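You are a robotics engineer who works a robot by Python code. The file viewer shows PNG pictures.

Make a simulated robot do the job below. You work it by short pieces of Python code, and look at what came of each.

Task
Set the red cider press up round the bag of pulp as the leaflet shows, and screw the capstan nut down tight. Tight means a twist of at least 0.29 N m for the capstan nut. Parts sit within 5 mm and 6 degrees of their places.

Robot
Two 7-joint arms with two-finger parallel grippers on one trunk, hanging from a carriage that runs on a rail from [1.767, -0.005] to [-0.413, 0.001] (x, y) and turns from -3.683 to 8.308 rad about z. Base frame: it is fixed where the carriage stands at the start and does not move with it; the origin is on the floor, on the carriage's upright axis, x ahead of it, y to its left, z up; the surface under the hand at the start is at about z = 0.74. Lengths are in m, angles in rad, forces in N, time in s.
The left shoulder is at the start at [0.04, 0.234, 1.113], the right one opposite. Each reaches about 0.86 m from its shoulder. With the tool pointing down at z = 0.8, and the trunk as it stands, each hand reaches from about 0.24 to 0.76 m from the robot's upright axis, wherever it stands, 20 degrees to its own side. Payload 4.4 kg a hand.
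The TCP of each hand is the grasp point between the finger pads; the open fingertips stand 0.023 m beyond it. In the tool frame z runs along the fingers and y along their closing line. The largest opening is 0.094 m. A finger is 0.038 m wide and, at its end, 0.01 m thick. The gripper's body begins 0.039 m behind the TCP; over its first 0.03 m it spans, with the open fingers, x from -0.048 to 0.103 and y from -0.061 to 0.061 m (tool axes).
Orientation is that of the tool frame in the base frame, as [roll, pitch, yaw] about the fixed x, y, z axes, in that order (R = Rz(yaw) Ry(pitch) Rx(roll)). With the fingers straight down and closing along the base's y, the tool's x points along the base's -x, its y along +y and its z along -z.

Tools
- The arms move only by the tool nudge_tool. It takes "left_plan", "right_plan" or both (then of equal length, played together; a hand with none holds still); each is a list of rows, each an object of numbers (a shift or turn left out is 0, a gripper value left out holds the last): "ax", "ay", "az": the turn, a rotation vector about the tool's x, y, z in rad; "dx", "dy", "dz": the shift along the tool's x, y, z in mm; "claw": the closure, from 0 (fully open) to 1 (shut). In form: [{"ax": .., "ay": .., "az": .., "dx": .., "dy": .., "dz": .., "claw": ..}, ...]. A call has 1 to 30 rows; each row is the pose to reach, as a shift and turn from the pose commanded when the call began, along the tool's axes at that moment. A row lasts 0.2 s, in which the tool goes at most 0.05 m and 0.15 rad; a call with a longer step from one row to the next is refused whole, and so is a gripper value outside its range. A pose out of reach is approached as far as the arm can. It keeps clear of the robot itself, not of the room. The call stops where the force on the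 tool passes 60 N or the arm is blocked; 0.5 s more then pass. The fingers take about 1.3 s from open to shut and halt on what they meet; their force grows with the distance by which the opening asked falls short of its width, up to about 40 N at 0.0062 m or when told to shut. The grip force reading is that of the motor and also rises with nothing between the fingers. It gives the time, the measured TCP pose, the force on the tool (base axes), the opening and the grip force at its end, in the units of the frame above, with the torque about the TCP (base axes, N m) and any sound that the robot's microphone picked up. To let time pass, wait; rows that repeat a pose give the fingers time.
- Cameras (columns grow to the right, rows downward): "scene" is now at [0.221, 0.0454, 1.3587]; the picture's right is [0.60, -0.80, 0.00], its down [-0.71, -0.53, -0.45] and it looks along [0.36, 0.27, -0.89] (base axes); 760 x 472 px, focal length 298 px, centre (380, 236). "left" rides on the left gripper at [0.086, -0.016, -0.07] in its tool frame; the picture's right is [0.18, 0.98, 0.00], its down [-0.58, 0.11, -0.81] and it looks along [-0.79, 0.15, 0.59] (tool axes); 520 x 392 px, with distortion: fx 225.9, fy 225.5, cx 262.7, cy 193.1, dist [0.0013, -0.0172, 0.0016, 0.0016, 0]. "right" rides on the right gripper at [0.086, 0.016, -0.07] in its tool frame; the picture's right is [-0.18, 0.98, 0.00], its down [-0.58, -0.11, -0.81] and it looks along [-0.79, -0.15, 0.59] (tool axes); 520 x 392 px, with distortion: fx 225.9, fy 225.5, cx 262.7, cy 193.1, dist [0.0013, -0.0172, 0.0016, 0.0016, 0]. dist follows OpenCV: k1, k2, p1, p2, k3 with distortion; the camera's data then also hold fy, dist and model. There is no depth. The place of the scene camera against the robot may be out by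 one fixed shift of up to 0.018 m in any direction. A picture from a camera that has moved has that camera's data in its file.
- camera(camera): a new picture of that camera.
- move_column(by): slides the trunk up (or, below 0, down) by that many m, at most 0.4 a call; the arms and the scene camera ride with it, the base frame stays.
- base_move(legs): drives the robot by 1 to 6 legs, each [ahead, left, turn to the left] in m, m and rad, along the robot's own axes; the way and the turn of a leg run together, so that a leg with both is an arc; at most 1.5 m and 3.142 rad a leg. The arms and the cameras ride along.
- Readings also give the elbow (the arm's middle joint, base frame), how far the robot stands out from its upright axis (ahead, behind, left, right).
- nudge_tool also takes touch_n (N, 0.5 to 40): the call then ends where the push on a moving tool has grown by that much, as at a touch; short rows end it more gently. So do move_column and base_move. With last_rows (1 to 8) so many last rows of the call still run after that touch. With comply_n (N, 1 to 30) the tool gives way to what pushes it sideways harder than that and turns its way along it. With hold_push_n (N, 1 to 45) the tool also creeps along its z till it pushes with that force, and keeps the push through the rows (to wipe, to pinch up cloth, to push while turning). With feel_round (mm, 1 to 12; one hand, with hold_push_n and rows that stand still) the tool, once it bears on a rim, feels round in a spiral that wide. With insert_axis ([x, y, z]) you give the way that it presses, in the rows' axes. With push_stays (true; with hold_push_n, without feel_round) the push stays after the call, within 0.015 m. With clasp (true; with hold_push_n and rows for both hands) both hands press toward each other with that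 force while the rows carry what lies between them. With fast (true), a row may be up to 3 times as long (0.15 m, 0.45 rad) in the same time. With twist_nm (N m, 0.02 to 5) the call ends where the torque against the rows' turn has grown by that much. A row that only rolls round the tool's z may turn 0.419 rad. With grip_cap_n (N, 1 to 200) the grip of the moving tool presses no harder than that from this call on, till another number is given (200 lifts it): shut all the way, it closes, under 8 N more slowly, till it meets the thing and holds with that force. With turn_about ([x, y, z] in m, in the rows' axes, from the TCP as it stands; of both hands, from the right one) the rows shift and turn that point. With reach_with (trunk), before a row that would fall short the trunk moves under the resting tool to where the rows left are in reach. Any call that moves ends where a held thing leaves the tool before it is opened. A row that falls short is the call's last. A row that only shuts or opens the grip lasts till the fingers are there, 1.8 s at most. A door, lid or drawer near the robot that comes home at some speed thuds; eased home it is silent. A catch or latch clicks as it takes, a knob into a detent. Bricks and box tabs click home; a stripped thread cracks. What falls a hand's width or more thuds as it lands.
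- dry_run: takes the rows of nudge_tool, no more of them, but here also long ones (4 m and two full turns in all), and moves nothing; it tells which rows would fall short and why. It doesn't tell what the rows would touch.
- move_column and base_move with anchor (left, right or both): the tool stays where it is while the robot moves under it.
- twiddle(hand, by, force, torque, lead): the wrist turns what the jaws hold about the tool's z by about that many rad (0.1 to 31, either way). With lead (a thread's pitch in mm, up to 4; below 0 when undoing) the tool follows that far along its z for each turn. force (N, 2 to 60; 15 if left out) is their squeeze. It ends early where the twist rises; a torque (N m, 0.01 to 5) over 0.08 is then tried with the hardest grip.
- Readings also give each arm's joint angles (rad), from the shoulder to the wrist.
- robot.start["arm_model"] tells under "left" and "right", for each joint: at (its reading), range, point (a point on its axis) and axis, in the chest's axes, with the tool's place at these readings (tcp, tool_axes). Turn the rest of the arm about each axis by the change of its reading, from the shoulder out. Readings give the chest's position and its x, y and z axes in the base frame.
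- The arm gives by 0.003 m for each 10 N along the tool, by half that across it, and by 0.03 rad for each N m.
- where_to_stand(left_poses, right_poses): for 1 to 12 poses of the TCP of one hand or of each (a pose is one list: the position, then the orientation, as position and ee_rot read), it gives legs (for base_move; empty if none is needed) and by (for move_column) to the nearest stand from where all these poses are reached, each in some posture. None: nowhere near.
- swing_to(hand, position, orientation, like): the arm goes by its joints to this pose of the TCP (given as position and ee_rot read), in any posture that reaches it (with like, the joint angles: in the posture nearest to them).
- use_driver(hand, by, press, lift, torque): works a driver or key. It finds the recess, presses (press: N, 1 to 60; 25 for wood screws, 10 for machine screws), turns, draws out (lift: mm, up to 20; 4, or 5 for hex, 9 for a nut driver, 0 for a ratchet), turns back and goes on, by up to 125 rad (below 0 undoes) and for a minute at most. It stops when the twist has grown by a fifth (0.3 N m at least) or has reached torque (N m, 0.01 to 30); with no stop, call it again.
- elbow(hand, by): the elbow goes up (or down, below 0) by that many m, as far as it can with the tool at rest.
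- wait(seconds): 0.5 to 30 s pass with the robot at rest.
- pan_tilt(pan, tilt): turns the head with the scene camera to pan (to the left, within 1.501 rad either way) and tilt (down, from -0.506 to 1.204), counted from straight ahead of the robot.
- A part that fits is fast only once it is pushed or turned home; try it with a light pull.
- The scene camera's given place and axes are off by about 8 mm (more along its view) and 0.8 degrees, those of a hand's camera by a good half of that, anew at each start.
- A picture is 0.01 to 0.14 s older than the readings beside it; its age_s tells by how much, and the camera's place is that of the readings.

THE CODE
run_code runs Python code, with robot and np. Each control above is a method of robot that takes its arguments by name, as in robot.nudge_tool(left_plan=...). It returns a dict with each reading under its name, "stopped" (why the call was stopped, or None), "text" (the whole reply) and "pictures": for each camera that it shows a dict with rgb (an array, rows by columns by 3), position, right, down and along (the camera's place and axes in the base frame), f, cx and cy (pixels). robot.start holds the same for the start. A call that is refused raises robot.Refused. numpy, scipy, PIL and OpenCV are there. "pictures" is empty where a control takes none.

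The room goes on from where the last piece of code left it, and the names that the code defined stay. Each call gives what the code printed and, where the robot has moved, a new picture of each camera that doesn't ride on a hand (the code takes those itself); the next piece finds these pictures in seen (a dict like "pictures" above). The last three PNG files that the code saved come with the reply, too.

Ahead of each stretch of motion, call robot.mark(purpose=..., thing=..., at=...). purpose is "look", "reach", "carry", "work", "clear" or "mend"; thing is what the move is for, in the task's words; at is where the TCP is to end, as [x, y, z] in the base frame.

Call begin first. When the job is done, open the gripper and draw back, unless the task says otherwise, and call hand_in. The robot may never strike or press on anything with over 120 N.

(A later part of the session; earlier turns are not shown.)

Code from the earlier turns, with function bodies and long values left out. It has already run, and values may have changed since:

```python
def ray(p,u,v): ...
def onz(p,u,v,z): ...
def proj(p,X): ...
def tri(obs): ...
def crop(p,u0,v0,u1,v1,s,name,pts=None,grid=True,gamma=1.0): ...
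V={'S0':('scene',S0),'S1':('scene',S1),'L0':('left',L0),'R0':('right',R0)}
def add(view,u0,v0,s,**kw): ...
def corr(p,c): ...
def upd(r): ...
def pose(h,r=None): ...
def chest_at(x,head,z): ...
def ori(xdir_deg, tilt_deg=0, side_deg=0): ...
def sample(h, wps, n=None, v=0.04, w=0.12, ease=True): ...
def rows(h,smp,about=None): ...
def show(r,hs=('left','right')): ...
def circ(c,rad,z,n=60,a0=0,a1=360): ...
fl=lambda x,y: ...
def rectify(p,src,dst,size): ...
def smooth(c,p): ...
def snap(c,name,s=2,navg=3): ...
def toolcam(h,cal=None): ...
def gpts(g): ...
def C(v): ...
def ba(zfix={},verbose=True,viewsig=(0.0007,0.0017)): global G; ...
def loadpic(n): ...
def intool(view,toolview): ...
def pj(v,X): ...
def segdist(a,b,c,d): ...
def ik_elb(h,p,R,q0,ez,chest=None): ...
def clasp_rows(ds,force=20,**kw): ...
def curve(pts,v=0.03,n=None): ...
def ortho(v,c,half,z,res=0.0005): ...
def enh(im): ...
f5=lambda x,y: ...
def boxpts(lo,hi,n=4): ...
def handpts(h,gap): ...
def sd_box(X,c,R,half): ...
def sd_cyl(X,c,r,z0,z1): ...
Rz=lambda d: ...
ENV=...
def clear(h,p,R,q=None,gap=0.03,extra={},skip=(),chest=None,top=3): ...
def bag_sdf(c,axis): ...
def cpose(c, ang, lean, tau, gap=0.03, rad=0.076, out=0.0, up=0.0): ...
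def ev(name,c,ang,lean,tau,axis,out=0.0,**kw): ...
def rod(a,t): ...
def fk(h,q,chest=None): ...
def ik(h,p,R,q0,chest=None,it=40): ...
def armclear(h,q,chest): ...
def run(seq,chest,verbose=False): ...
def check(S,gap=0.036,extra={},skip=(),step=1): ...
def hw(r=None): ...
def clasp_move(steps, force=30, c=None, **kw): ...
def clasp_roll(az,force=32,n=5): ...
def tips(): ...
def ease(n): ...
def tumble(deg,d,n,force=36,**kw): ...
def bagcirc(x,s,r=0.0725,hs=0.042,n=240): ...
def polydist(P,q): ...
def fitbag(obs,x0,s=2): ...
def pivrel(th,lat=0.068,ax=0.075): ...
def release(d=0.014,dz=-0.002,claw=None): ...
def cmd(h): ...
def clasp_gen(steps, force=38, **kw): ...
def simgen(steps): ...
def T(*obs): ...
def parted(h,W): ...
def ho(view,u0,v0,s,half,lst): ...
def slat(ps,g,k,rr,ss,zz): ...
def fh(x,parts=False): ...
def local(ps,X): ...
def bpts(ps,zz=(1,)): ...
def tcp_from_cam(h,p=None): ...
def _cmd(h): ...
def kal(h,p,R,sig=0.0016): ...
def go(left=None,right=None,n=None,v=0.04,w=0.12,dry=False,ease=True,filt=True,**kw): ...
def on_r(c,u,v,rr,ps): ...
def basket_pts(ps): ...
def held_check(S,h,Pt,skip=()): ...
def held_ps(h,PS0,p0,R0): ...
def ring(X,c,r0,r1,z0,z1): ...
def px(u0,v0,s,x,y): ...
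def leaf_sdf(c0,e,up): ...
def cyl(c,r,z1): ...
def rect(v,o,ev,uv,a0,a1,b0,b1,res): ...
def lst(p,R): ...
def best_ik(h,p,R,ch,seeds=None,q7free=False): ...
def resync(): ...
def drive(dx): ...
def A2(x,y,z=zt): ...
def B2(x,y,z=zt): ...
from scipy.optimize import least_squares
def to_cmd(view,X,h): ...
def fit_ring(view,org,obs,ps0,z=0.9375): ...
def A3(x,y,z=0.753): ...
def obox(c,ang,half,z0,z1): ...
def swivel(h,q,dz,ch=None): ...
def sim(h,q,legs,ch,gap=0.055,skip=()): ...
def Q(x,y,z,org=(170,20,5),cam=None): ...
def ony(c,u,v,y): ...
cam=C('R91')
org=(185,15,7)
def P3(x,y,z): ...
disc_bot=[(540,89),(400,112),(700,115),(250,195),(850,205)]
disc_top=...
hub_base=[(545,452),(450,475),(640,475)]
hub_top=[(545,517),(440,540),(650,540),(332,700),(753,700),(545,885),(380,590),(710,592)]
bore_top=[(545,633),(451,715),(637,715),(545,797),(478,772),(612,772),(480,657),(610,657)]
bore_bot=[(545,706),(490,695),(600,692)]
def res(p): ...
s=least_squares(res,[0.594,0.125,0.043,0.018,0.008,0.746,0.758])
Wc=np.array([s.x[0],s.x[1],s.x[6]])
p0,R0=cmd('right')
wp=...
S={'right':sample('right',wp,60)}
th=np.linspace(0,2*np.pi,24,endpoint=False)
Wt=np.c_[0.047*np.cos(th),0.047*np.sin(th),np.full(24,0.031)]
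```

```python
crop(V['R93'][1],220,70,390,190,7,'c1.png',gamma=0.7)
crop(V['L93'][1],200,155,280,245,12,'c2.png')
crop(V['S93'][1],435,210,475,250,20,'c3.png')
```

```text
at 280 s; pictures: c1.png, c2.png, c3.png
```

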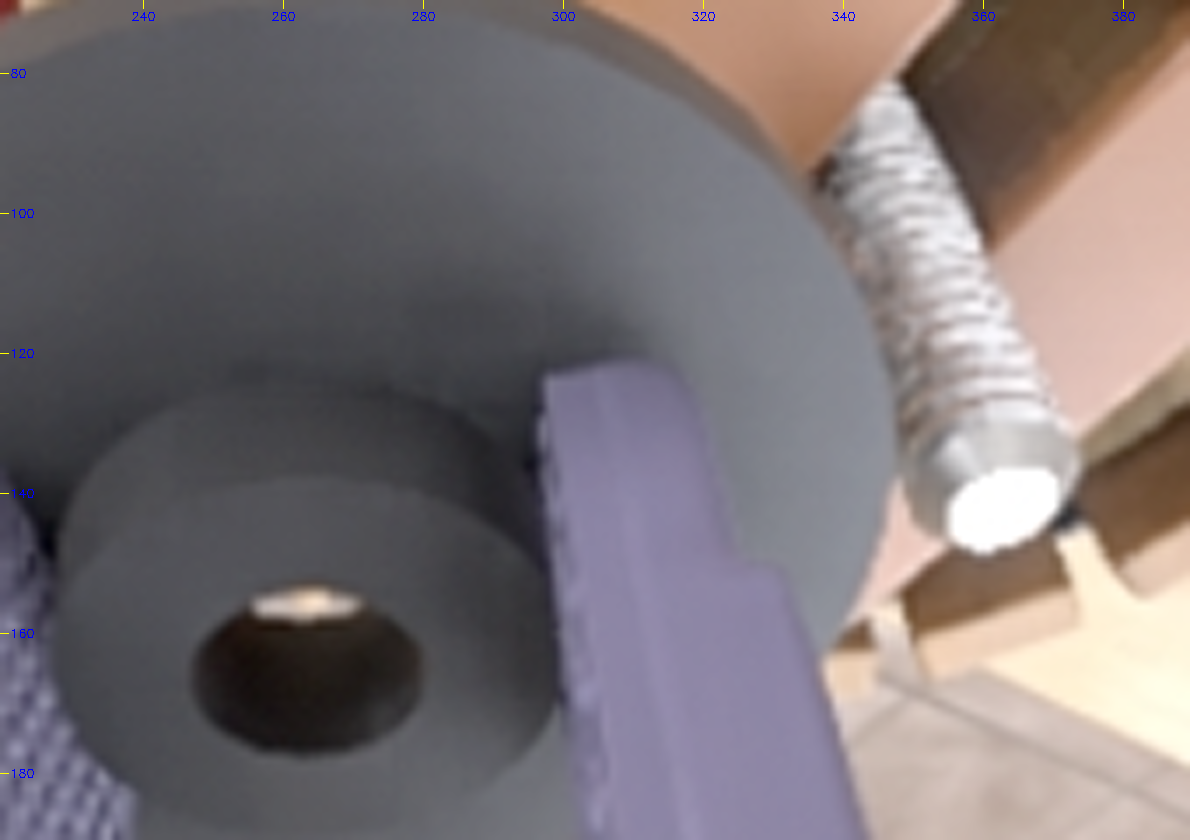

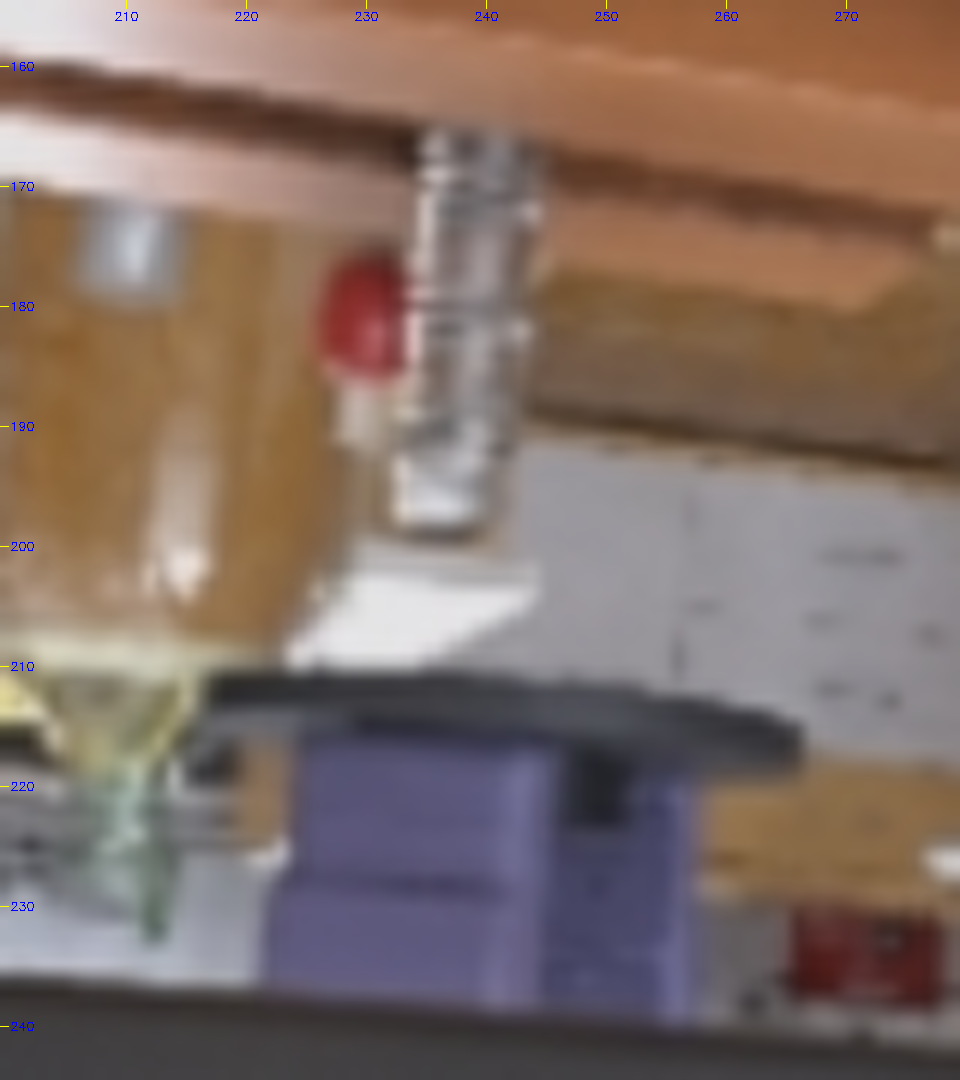

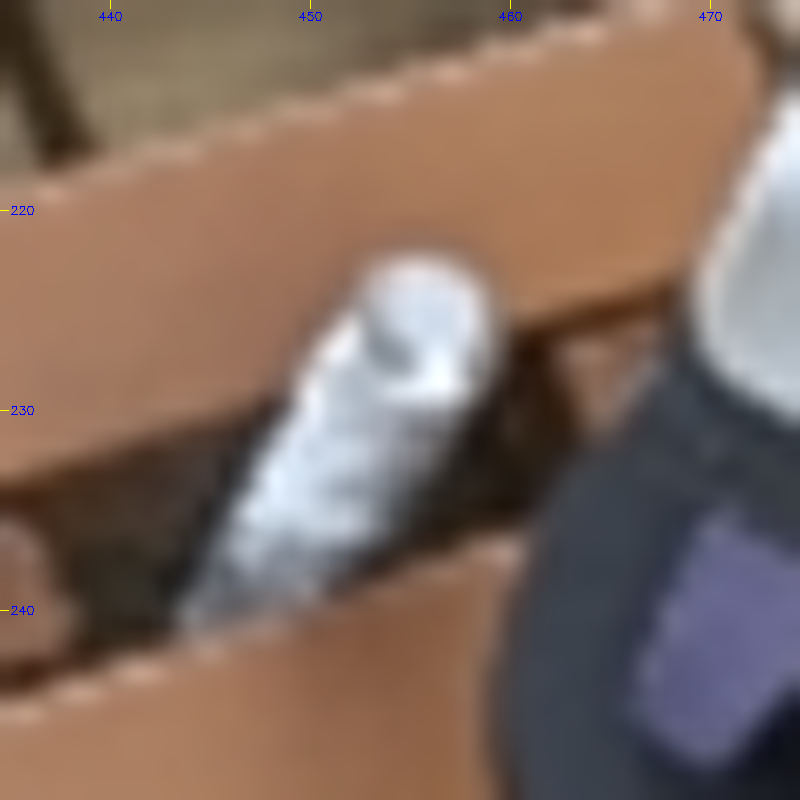

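```python
oR=('R93',220,70,7); oL=('L93',200,155,12); oS=('S93',435,210,20)
print(T((oR,1003,508),(oL,435,520),(oS,422,302)))
print(T((oR,1003,508),(oL,435,520)))
print(T((oR,1003,508),(oS,422,302)))
for z in (1.000,1.002,1.004,1.006):
    X=onz(C('R93'),*px(220,70,7,1003,508),z); print(X.round(4), to_cmd('R93',X,'right').round(4))
# bore in tool frame
for zt in (0.013,0.015,0.017):
    pts=np.array([Q(x,y,zt,org=(220,70,7)) for x,y in [(192,672),(423,668),(307,586),(307,756),(230,730),(390,727),(228,612),(385,607)]])
    s=least_squares(lambda p:np.hypot(pts[:,0]-p[0],pts[:,1]-p[1])-p[2],[0,0,0.009]); print(zt,s.x.round(4))
# disc ends in left view
for x,y in ((200,692),(805,745)): print(ony(C('L93'),*px(200,155,12,x,y),0.2755).round(4))
print(ony(C('L93'),*px(200,155,12,435,520),0.340).round(4))
```

```text
[0.4764 0.3393 1.0031] [[1.1, -0.9], [1.5, 0.8], [-0.7, 0.5]]
[0.4764 0.3393 1.0031]
[0.4756 0.3387 1.0028] [[1.3, -2.4], [0.9, 0.6]]
[0.4756 0.3387 1.0028]
[0.4782 0.3403 1.0021] [[-0.4, 0.5], [-0.2, 0.1]]
[0.4782 0.3403 1.0021]
[0.4788 0.3422 1.    ] [0.4787 0.342  0.9998]
[0.4778 0.3403 1.002 ] [0.4777 0.3401 1.0018]
[0.4769 0.3385 1.004 ] [0.4768 0.3382 1.0038]
[0.4759 0.3366 1.006 ] [0.4758 0.3363 1.0058]
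0.013 [0.0012 0.     0.0091]
0.015 [-0.0009 -0.0003  0.0094]
0.017 [-0.003  -0.0007  0.0096]
[0.4525 0.2755 1.0213]
[0.5452 0.2755 1.0196]
[0.4739 0.34   1.0023]
at 280 s; pictures: none, as the robot has not moved
```

```python
SP2=np.array([0.4768,0.3392])
robot.mark(purpose='carry',thing='black washer',at=[SP2[0],SP2[1],0.982])
r=go(right=[((0.482,0.325,1.048),ori(220),None),((SP2[0],SP2[1],1.041),ori(220),None)],n=5)
snap('left','L94'); 
r=go(right=[((SP2[0],SP2[1],1.012),ori(220),None)],n=6,touch_n=5,ease=False)
snap('right','R95'); snap('left','L95')
crop(V['L94'][1],200,155,280,245,10,'c1.png')
crop(V['L95'][1],200,155,280,245,10,'c2.png')
crop(V['R95'][1],200,100,330,210,7,'c3.png',gamma=0.7)
```

```text
t 281.0 stopped: None | chest [0.0992, -0.0006, 1.3412] [0.1014, -0.0009, 0.633]
  right [0.4776 0.3365 1.0415] xdir -139.9 z [-0.003 -0.    -1.   ] F [0.5, -0.4, -3.2] T [-0.02, 0.02, 0.01] gap 0.0389 39.4 
     q [1.325, 0.148, -1.628, 1.473, 1.337, -1.454, 1.279] elb [0.5774, 0.0285, 1.2447]
   ["right joints allow a turn about the tool's z of: [1.745, -4.189]", 'stops so far: 1, the hardest at 86 N']
  est right [0.477  0.3386 1.0409] [-0.0008  0.0007 -1.    ]
t 282.6 stopped: None | chest [0.0994, -0.0005, 1.3412] [0.1014, -0.0009, 0.633]
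  right [0.4766 0.3391 1.0133] xdir -139.9 z [-0.001  0.001 -1.   ] F [0.6, -0.2, -4.2] T [0.05, -0.02, 0.01] gap 0.0389 40.3 
     q [1.281, 0.136, -1.648, 1.433, 1.3, -1.419, 1.265] elb [0.5698, 0.0314, 1.2308]
   ["right joints allow a turn about the tool's z of: [1.745, -4.189]", 'stops so far: 1, the hardest at 86 N']
  est right [0.4771 0.3394 1.0124] [-0.      0.0013 -1.    ]
at 283 s; pictures: scene, c1.png, c2.png, c3.png
```

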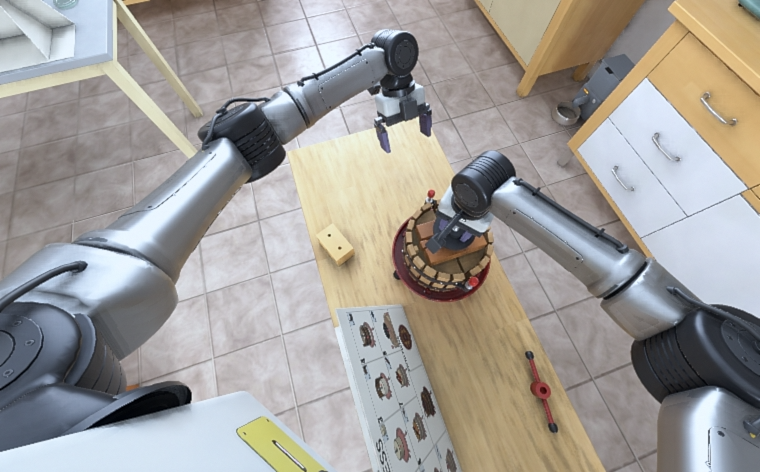

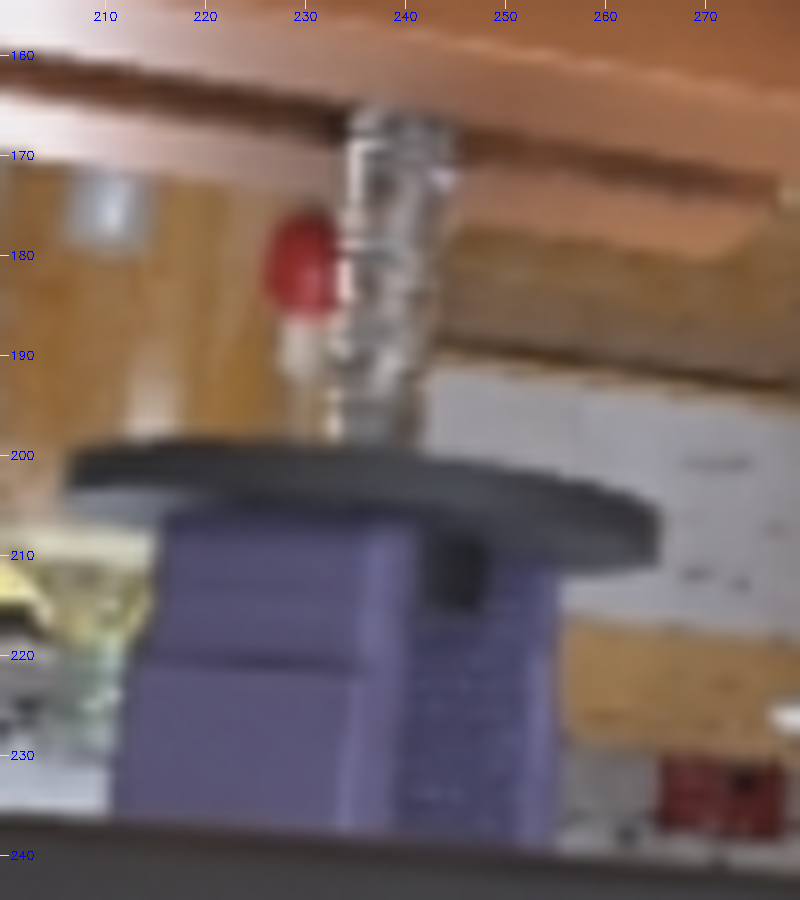

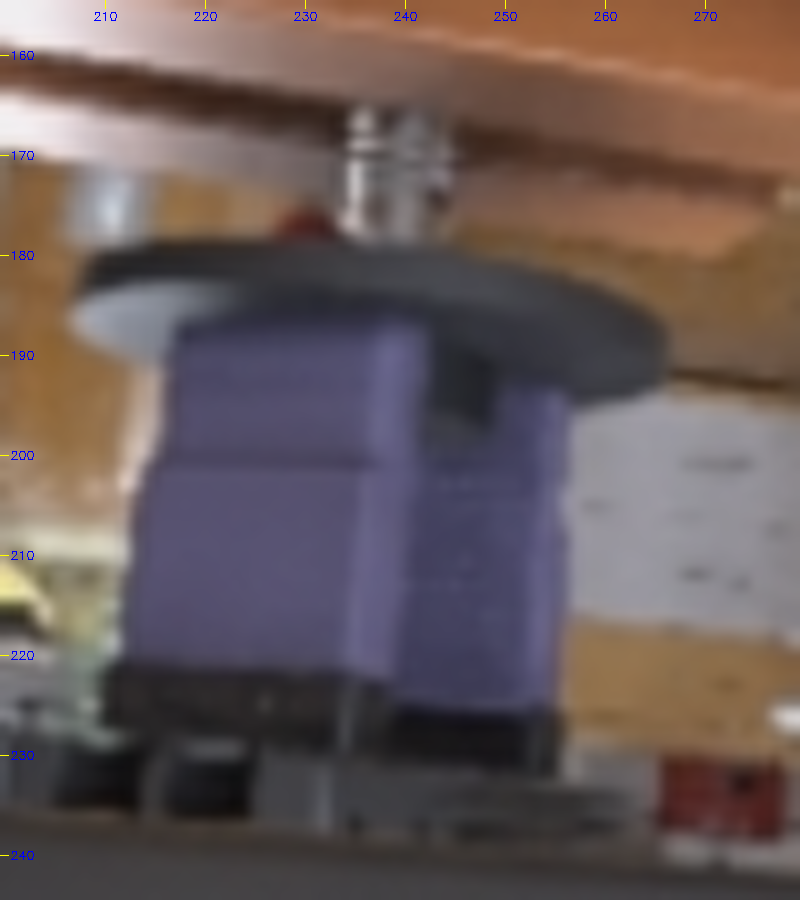

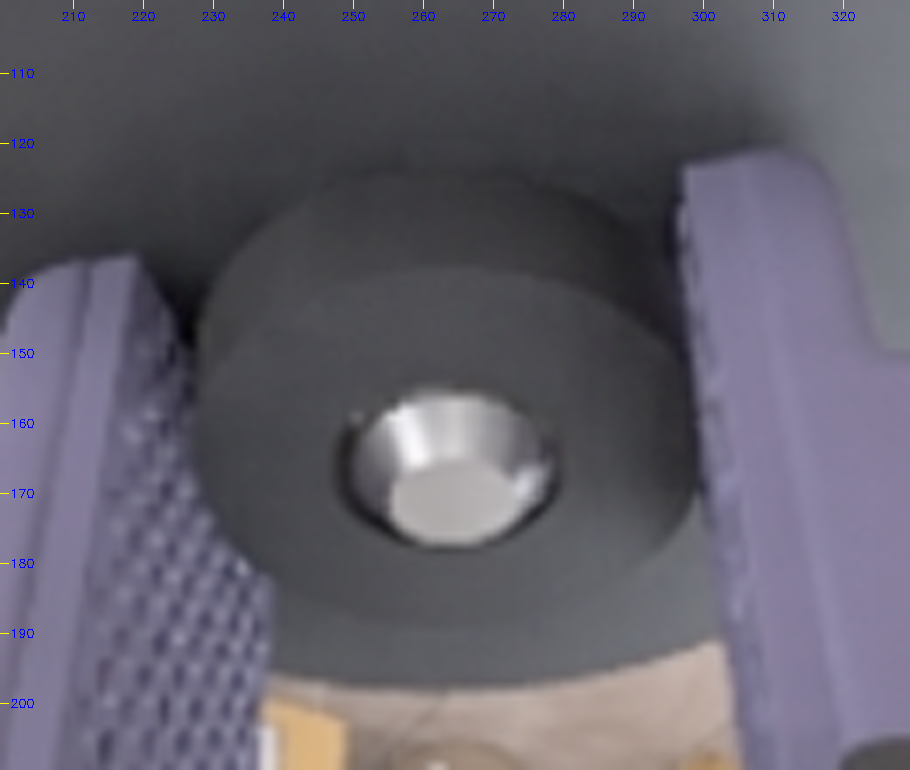

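```python
r=go(right=[((SP2[0],SP2[1],0.977),ori(220),None)],n=9,touch_n=5,ease=False)
snap('right','R96'); snap('left','L96')
crop(V['L96'][1],190,125,300,225,9,'c2.png')
```

```text
t 284.8 stopped: stopped in row 9 (right hand): the force on the tool changed by as much as was asked; the commanded pose now lies on the row's line, as far along as the tool got | chest [0.0994, -0.0005, 1.3412] [0.1014, -0.0009, 0.633]
  right [0.4764 0.3382 0.9851] xdir -139.9 z [-0.002  0.002 -1.   ] F [-0.3, 0.9, -2.2] T [0.0, 0.04, 0.01] gap 0.0389 39.8 
     q [1.239, 0.126, -1.663, 1.391, 1.267, -1.384, 1.244] elb [0.5639, 0.0281, 1.2165]
   ["right joints allow a turn about the tool's z of: [2.443, -4.189]", 'stops so far: 1, the hardest at 86 N', "stopped in row 9 (right hand): the force on the tool changed by as much as was asked; the commanded pose now lies on the row's line, as far along as the tool got"]
  est right [0.4769 0.3385 0.9851] [-0.002   0.0014 -1.    ]
at 285 s; pictures: scene, R96.png, L96.png, c2.png
```

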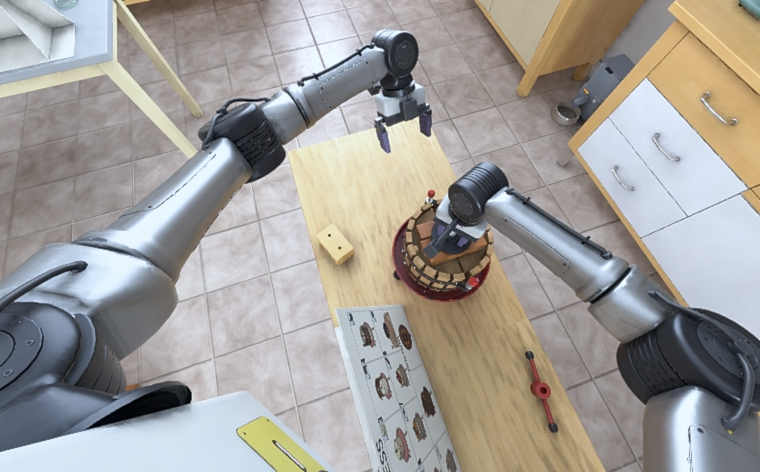

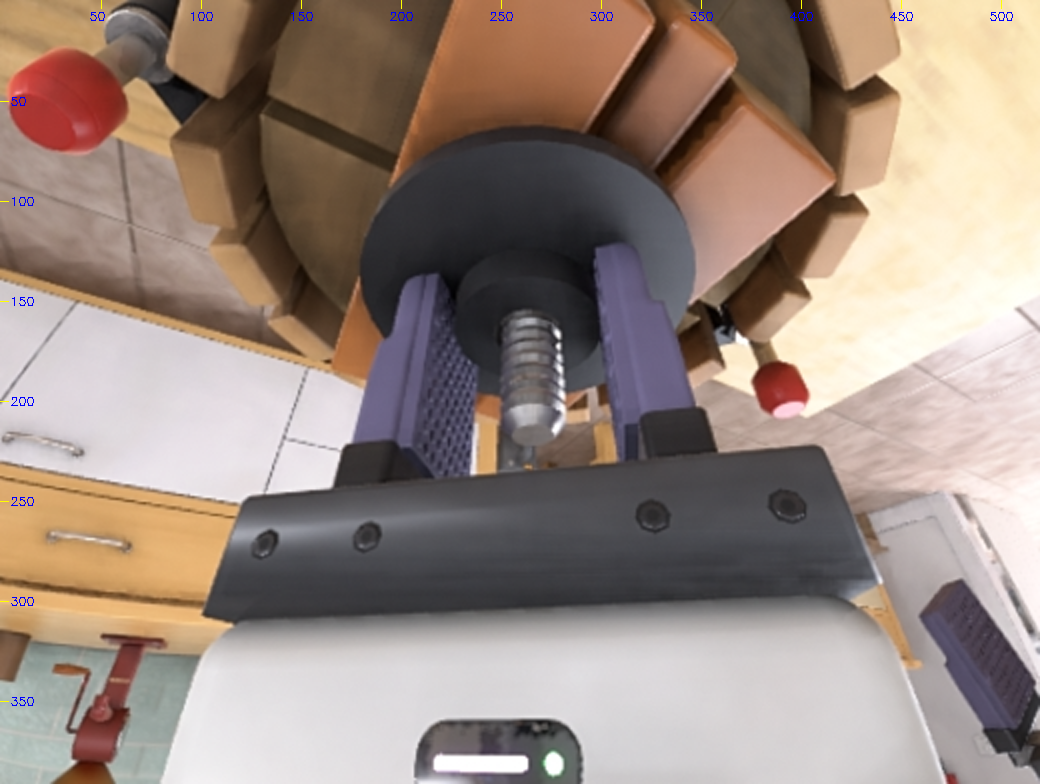

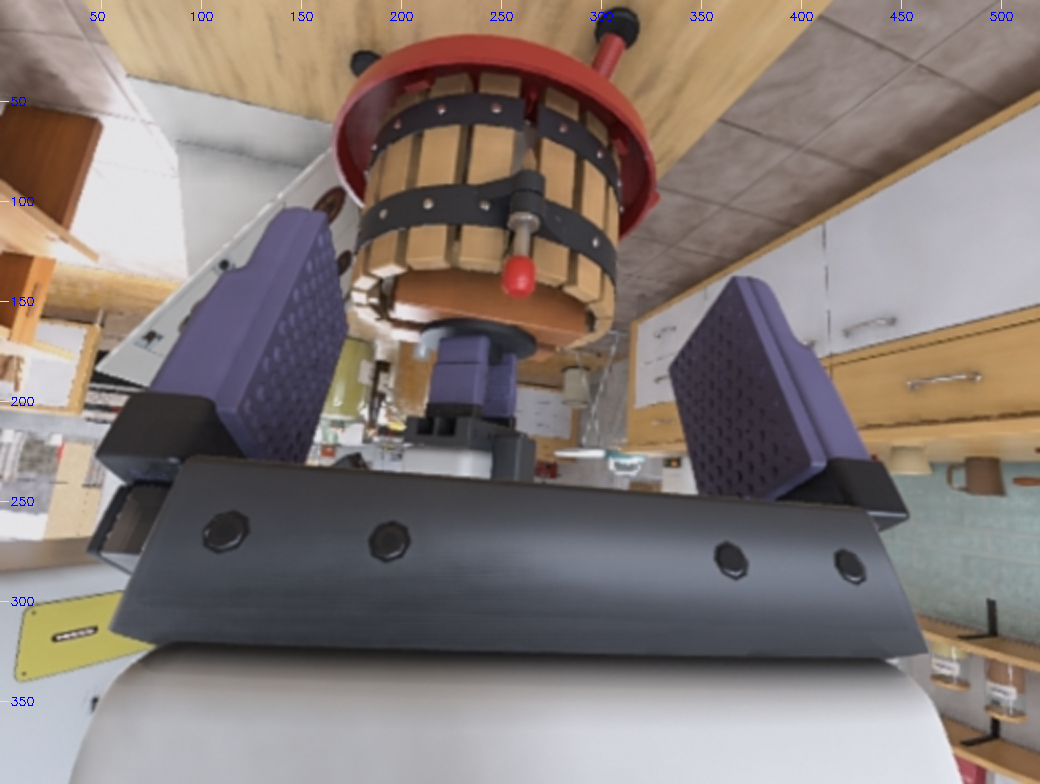

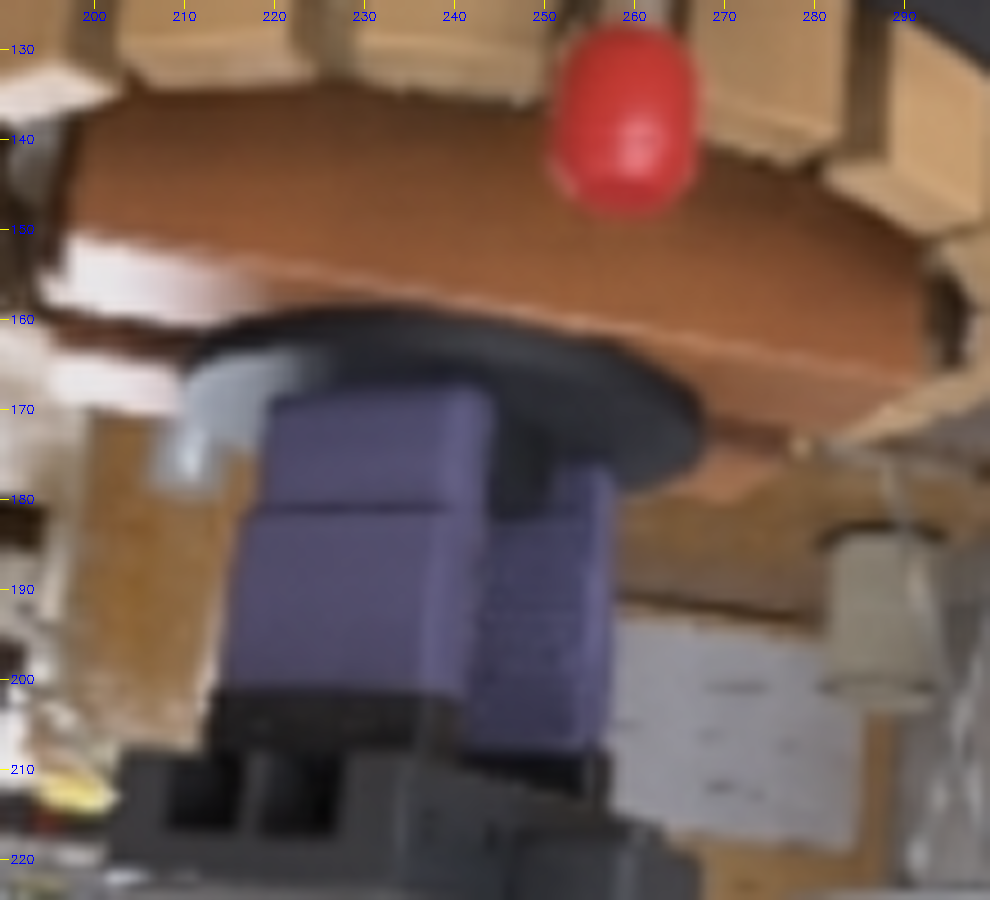

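```python
crop(V['R96'][1],235,145,295,230,12,'c1.png',gamma=0.8)
```

```text
at 285 s; pictures: c1.png
```

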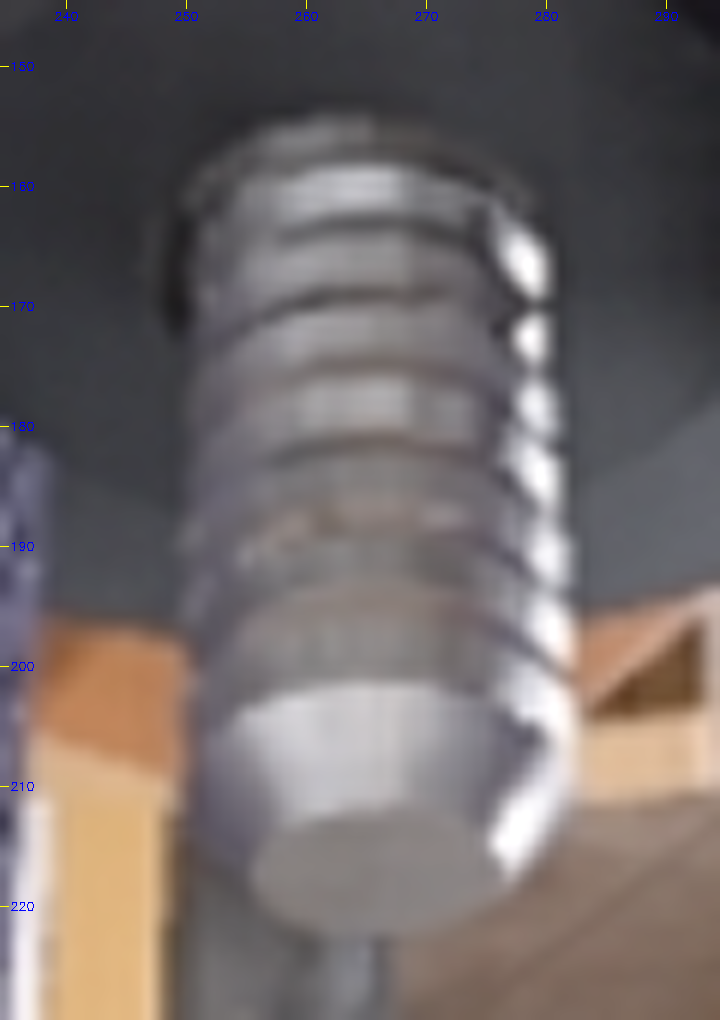

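```python
from scipy.optimize import brentq
zs=[]
for y in (160,218,295,362,440,512,590,682):
    f=lambda z: np.hypot(*Q(365,y,z,org=(235,145,12))[:2])-0.008
    z=brentq(lambda z:Q(365,y,z,org=(235,145,12))[0]-0.008,-0.04,0.04); zs.append(z)
print(np.round(zs,4),np.diff(zs).round(4))
z=brentq(lambda z:Q(375,872,z,org=(235,145,12))[0]-0.0,-0.04,0.04); print('top',z,Q(375,872,z,org=(235,145,12)))
# nut from the scene picture
crop(V['S93'][1],515,345,570,440,10,'c1.png')
crop(V['R90'][1],35,150,145,190,10,'c2.png')
```

```text
[ 0.0121  0.0087  0.0043  0.0007 -0.0033 -0.0069 -0.0107 -0.0149] [-0.0034 -0.0044 -0.0036 -0.0041 -0.0036 -0.0037 -0.0042]
top -0.018261989703789443 [ 0.      0.0005 -0.0183]
at 285 s; pictures: c1.png, c2.png
```

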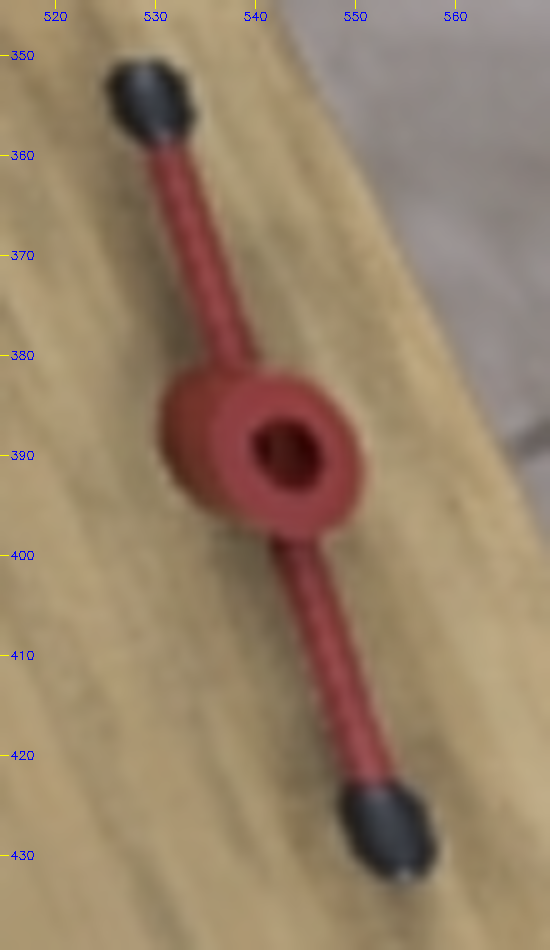

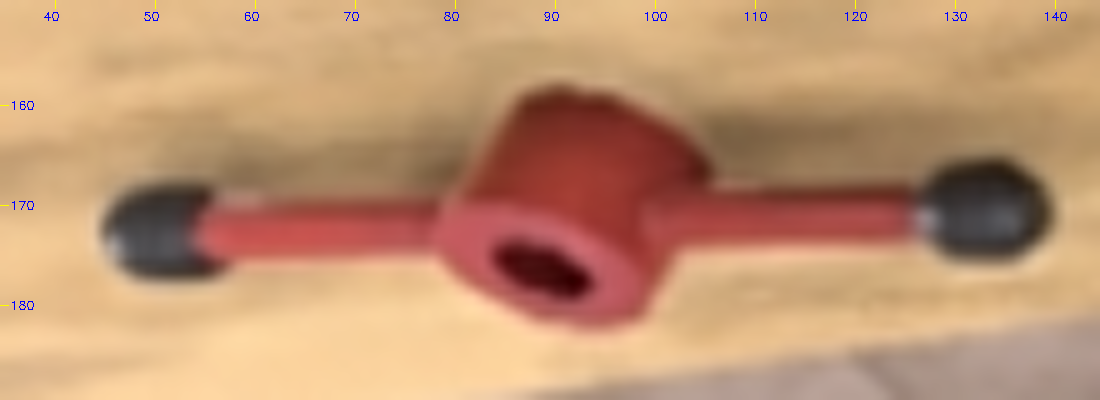

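```python
print([j['range'] for j in robot.start['arm_model']['right']['joints']] if 'joints' in robot.start['arm_model']['right'] else robot.start['arm_model']['right'].keys())
ENV['washer']=cyl((0.477,0.339),0.047,0.9565)
N0=np.array([0.590,-0.0468])
wp=[((SP2[0],SP2[1],1.035),ori(220),0.36),((0.49,0.31,1.05),ori(240),0.34),((0.53,0.19,1.03),ori(300),0.34),((0.57,0.04,0.96),ori(370),0.34),((0.588,-0.035,0.87),ori(425),0.34),((N0[0],N0[1],0.825),ori(440.6),0.34)]
S={'right':sample('right',wp,80)}
print(check(S,0.06,skip=('washer',)))
```

```text
dict_keys(['at', 'range', 'point', 'axis', 'slides', 'tcp', 'tool_axes'])
right min [(0.018, 'fing', 'b1', 0), (0.018, 'fing', 'b2', 0), (0.023, 'fing', 'spindle', 0), (0.028, 'fing', 'plates', 0), (0.032, 'fing', 'nut', 79)] limit margin 0.25 err 0.1 q [ 1.27  0.88 -2.31  1.78  1.   -0.71 -2.67] elb [ 0.6247 -0.245   1.2449]
None
at 285 s; pictures: none, as the robot has not moved
```

```python
print(robot.start['arm_model']['right']['range'])
r=go(right=[((SP2[0],SP2[1],0.9825),ori(220),None)],n=1)
robot.mark(purpose='clear',thing='black washer',at=[SP2[0],SP2[1],1.035])
r=go(right=[((SP2[0],SP2[1],0.9825),ori(220),0.45)],n=1)
robot.mark(purpose='reach',thing='capstan nut',at=[N0[0],N0[1],0.773])
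r=go(right=wp,n=30,ease=False,dry=True)
```

```text
[[-1.15192, 2.96706], [-0.40143, 2.56563], [-2.56563, 2.56563], [0.03491, 2.51327], [-2.86234, 2.86234], [-2.00713, 2.00713], [-3.00197, 3.00197]]
t 285.3 stopped: None | chest [0.0995, -0.0005, 1.3414] [0.1014, -0.0009, 0.633]
  right [0.4771 0.3407 0.9848] xdir -140.4 z [ 0.003  0.004 -1.   ] F [-1.0, -3.1, 4.6] T [0.07, 0.09, 0.0] gap 0.0389 39.8 
     q [1.237, 0.12, -1.663, 1.388, 1.26, -1.386, 1.255] elb [0.561, 0.0336, 1.2163]
   ["right joints allow a turn about the tool's z of: [2.443, -4.189]", 'stops so far: 1, the hardest at 86 N']
  est right [0.4771 0.3402 0.9836] [ 0.0023  0.002  -1.    ]
t 286.1 stopped: None | chest [0.0999, -0.0005, 1.3412] [0.1014, -0.0009, 0.633]
  right [0.4775 0.3412 0.9845] xdir -139.9 z [ 0.     0.001 -1.   ] F [0.6, 1.8, 4.3] T [0.08, 0.03, -0.03] gap 0.0519 0.5 
     q [1.237, 0.119, -1.662, 1.384, 1.265, -1.386, 1.243] elb [0.561, 0.0336, 1.2163]
   ["right joints allow a turn about the tool's z of: [2.443, -4.189]", 'stops so far: 1, the hardest at 86 N']
  est right [0.4771 0.3399 0.9833] [-0.0001  0.0005 -1.    ]
30 every row is in reach
at 286 s; pictures: scene
```

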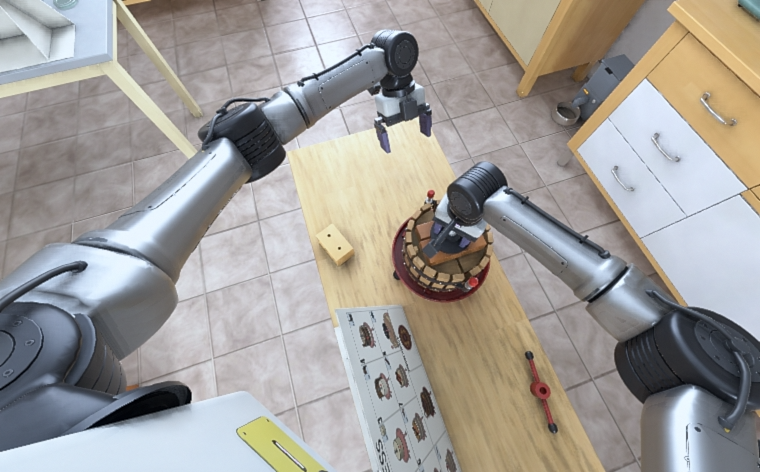

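```python
wp=[((SP2[0],SP2[1],1.015),ori(224),0.4),((SP2[0],SP2[1],1.045),ori(234),0.36),((0.49,0.30,1.055),ori(255),0.34),((0.53,0.19,1.03),ori(305),0.34),((0.57,0.04,0.96),ori(372),0.34),((0.588,-0.035,0.87),ori(423),0.34),((N0[0],N0[1],0.825),ori(440.6),0.34)]
Sx=sample('right',wp,30,ease=False)
print(type(Sx), [np.round(s[0],3) for s in Sx[:6]] if isinstance(Sx,list) else [np.round(a[:6],3) for a in Sx[:1]])
r=go(right=wp,n=30,ease=False)
snap('right','R97'); snap('scene','S97')
```

```text
<class 'list'> [array([0.477, 0.339, 1.023]), array([0.477, 0.339, 1.044]), array([0.479, 0.333, 1.05 ]), array([0.485, 0.316, 1.054]), array([0.49 , 0.299, 1.055]), array([0.496, 0.284, 1.054])]
t 292.6 stopped: None | chest [0.0982, 0.0003, 1.3401] [0.1014, -0.0009, 0.633]
  right [ 0.5876 -0.0495  0.8266] xdir 80.6 z [-0.    -0.005 -1.   ] F [0.6, 0.6, 0.0] T [-0.02, -0.02, 0.0] gap 0.0626 0.0 
     q [1.232, 0.909, -2.248, 1.787, 0.997, -0.752, -2.705] elb [0.6174, -0.2584, 1.2361]
   ["right joints allow a turn about the tool's z of: [6.109, -0.524]", 'stops so far: 1, the hardest at 86 N']
  est right [ 0.5896 -0.0487  0.826 ] [-0.0003 -0.0032 -1.    ]
at 293 s; pictures: scene, R97.png, S97.png
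```

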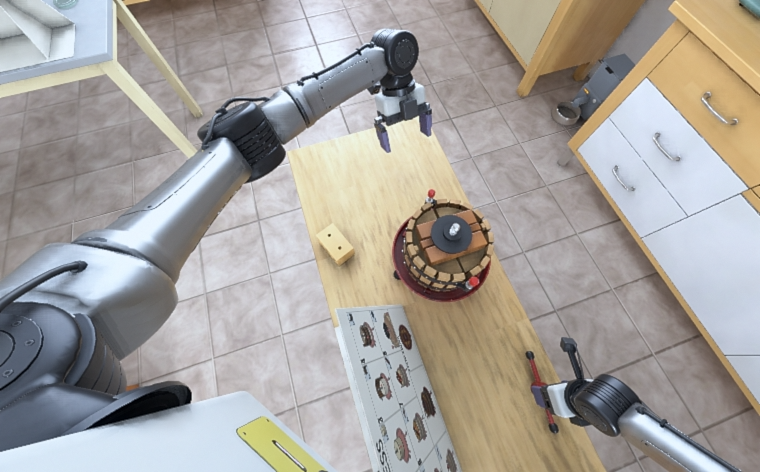

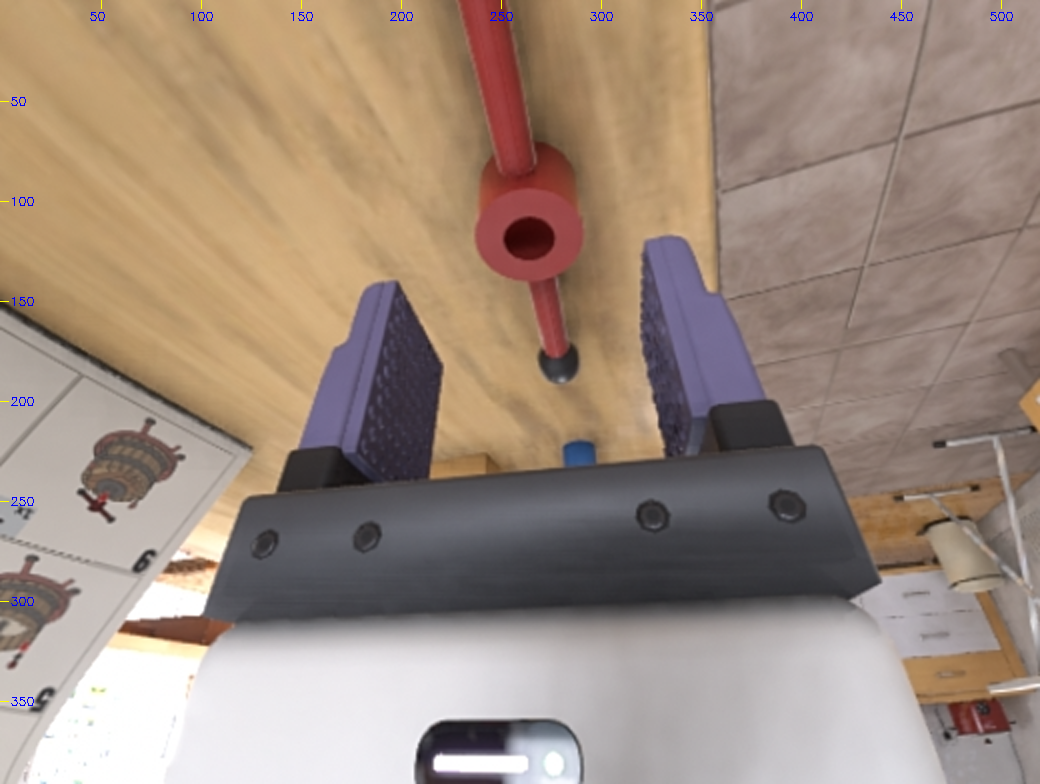

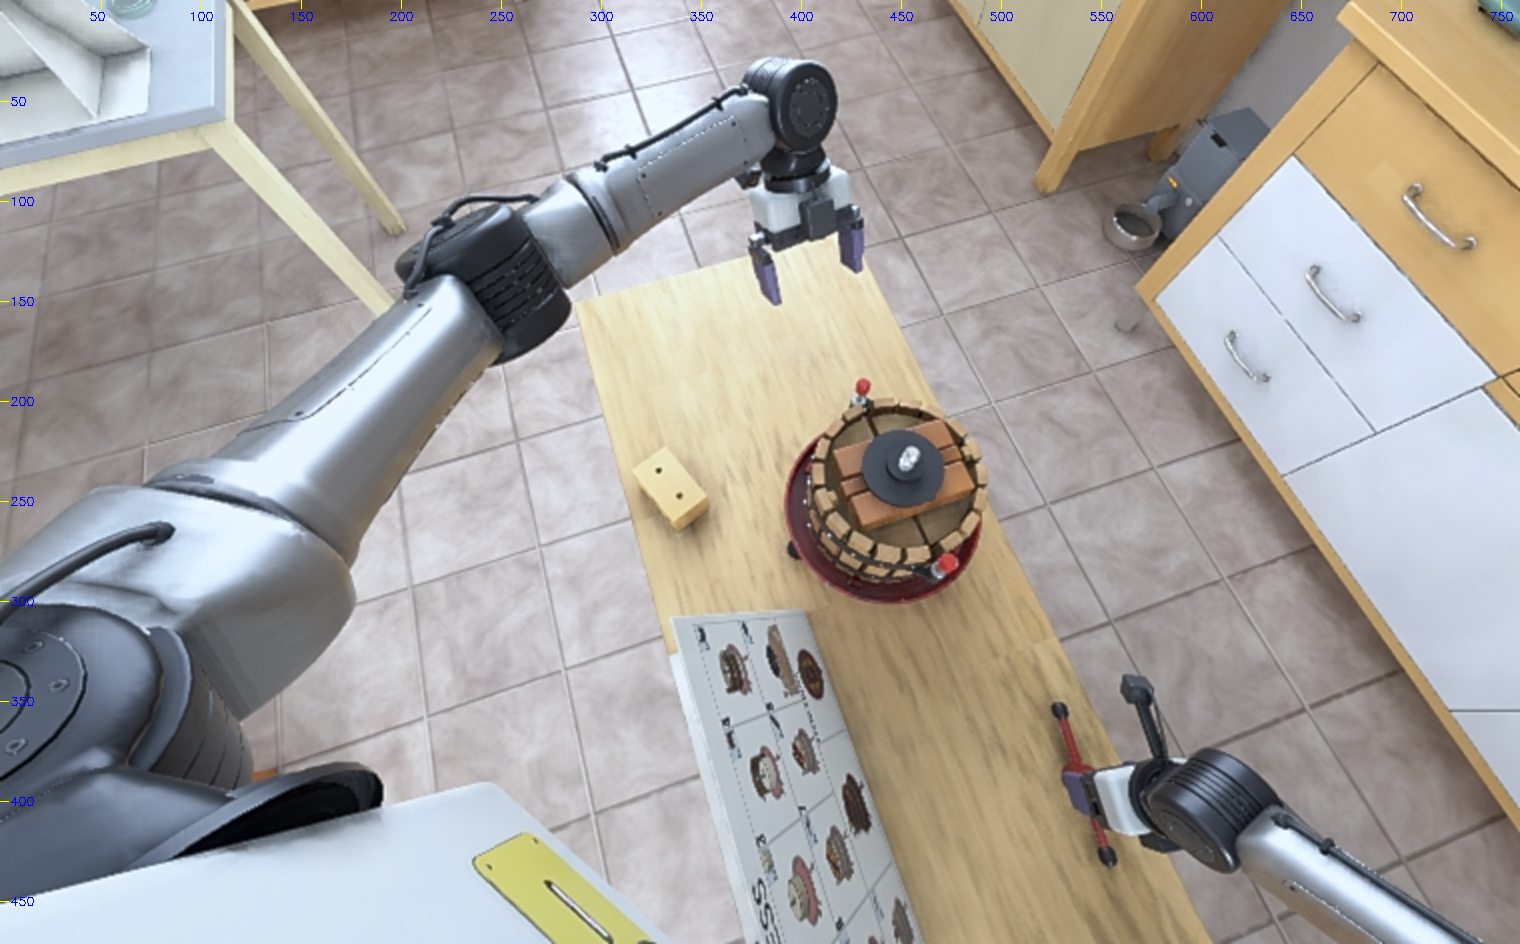

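```python
crop(V['R97'][1],210,50,320,200,7,'c1.png',gamma=0.8)
```

```text
at 293 s; pictures: c1.png
```

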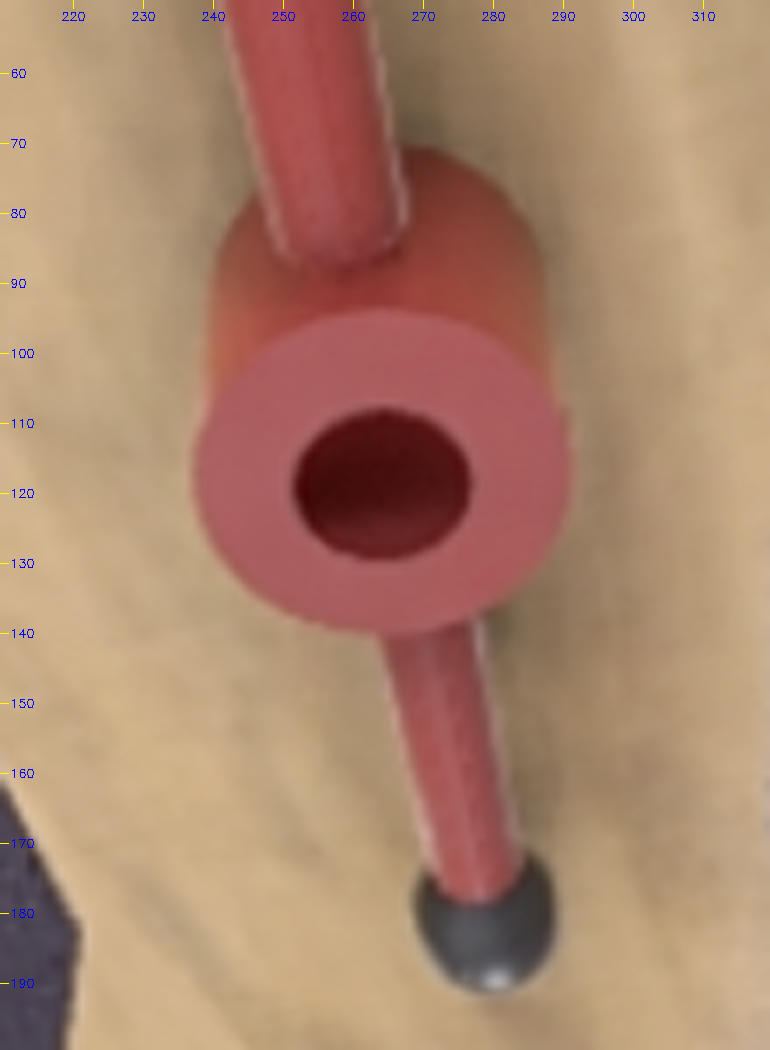

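```python
cam=C('R97'); org=(210,50,7)
hb=[(420,147),(490,180),(530,225),(240,215)]
ht=[(385,308),(191,475),(573,465),(385,634),(250,590),(520,585),(250,355),(520,355)]
bt=[(385,407),(293,487),(473,485),(383,561),(320,540),(447,540),(320,432),(447,430)]
def res(p):
    cx,cy,rh,rb,zh=p; out=[]
    for pts,z,rr in((hb,0.7395,rh),(ht,zh,rh),(bt,zh,rb)):
        for x,y in pts:
            X=P3(x,y,z); out.append((np.hypot(X[0]-cx,X[1]-cy)-rr)*1000)
    return out
s=least_squares(res,[0.59,-0.047,0.018,0.008,0.77]); print(s.x.round(4),np.round(s.fun,1))
for zb in (0.757,0.760,0.763):
    a=P3(302,0,zb); b=P3(342,215,zb); c=P3(477,865,zb); d=P3(435,640,zb)
    print(zb,a.round(4),b.round(4),d.round(4),c.round(4),np.degrees(np.arctan2(a[1]-c[1],a[0]-c[0])), 'bar w',np.linalg.norm(P3(228,0,zb)-P3(378,0,zb)).round(4))
print(to_cmd('R97',np.array([s.x[0],s.x[1],s.x[4]]),'right'))
print(T((('R97',210,50,7),383,484),(('S93',515,345,10),288,455)))
```

```text
[ 0.5899 -0.0507  0.0181  0.0086  0.7688] [ 0.1  0.   0.  -0.1  0.1  0.1 -0.2 -0.1 -0.   0.1  0.1  0.1  0.   0.  -0.1  0.   0.   0.2 -0.1 -0.1]
0.757 [ 0.5966 -0.0129  0.757 ] [ 0.5933 -0.0305  0.757 ] [ 0.5857 -0.0802  0.757 ] [ 0.5787 -0.1195  0.757 ] 80.49007180363049 bar w 0.0121
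0.76 [ 0.5971 -0.0119  0.76  ] [ 0.5939 -0.0291  0.76  ] [ 0.5865 -0.0777  0.76  ] [ 0.5796 -0.1162  0.76  ] 80.4900718036305 bar w 0.0118
0.763 [ 0.5976 -0.0108  0.763 ] [ 0.5945 -0.0276  0.763 ] [ 0.5872 -0.0752  0.763 ] [ 0.5805 -0.1128  0.763 ] 80.49007180363053 bar w 0.0115
[ 0.59   -0.05    0.7685]
[ 0.5913 -0.0495  0.7722] [[1.5, 1.5], [-0.6, -0.4]]
[ 0.5913 -0.0495  0.7722]
at 293 s; pictures: none, as the robot has not moved
```

```python
robot.mark(purpose='reach',thing='capstan nut',at=[0.5902,-0.0498,0.772])
r=go(right=[((0.5902,-0.0498,0.80),ori(80.5),0.42),((0.5902,-0.0498,0.772),ori(80.5),0.48)],n=5)
r=go(right=[(cmd('right')[0],None,1.0)],n=1)
snap('right','R98')
```

```text
t 293.8 stopped: None | chest [0.098, 0.0004, 1.3401] [0.1014, -0.0009, 0.633]
  right [ 0.5886 -0.0496  0.7704] xdir 80.4 z [-0.002 -0.003 -1.   ] F [-0.3, 0.1, 0.0] T [0.04, -0.01, -0.03] gap 0.0486 0.0 
     q [1.115, 0.822, -2.239, 1.616, 0.988, -0.651, -2.709] elb [0.6158, -0.2346, 1.1999]
   ["right joints allow a turn about the tool's z of: [6.283, -0.524]", 'stops so far: 1, the hardest at 86 N']
  est right [ 0.5899 -0.05    0.7712] [-0.0014 -0.0012 -1.    ]
t 295.0 stopped: None | chest [0.0981, 0.0004, 1.3401] [0.1014, -0.0009, 0.633]
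  right [ 0.5887 -0.0496  0.7706] xdir 80.4 z [ 0.    -0.003 -1.   ] F [0.3, 0.5, 0.1] T [-0.02, -0.04, 0.02] gap 0.0359 40.3 
     q [1.115, 0.824, -2.239, 1.616, 0.984, -0.653, -2.705] elb [0.6158, -0.2346, 1.1999]
   ["right joints allow a turn about the tool's z of: [6.283, -0.524]", 'stops so far: 1, the hardest at 86 N']
  est right [ 0.5898 -0.0501  0.771 ] [-0.001  -0.0017 -1.    ]
at 295 s; pictures: scene, R98.png
```

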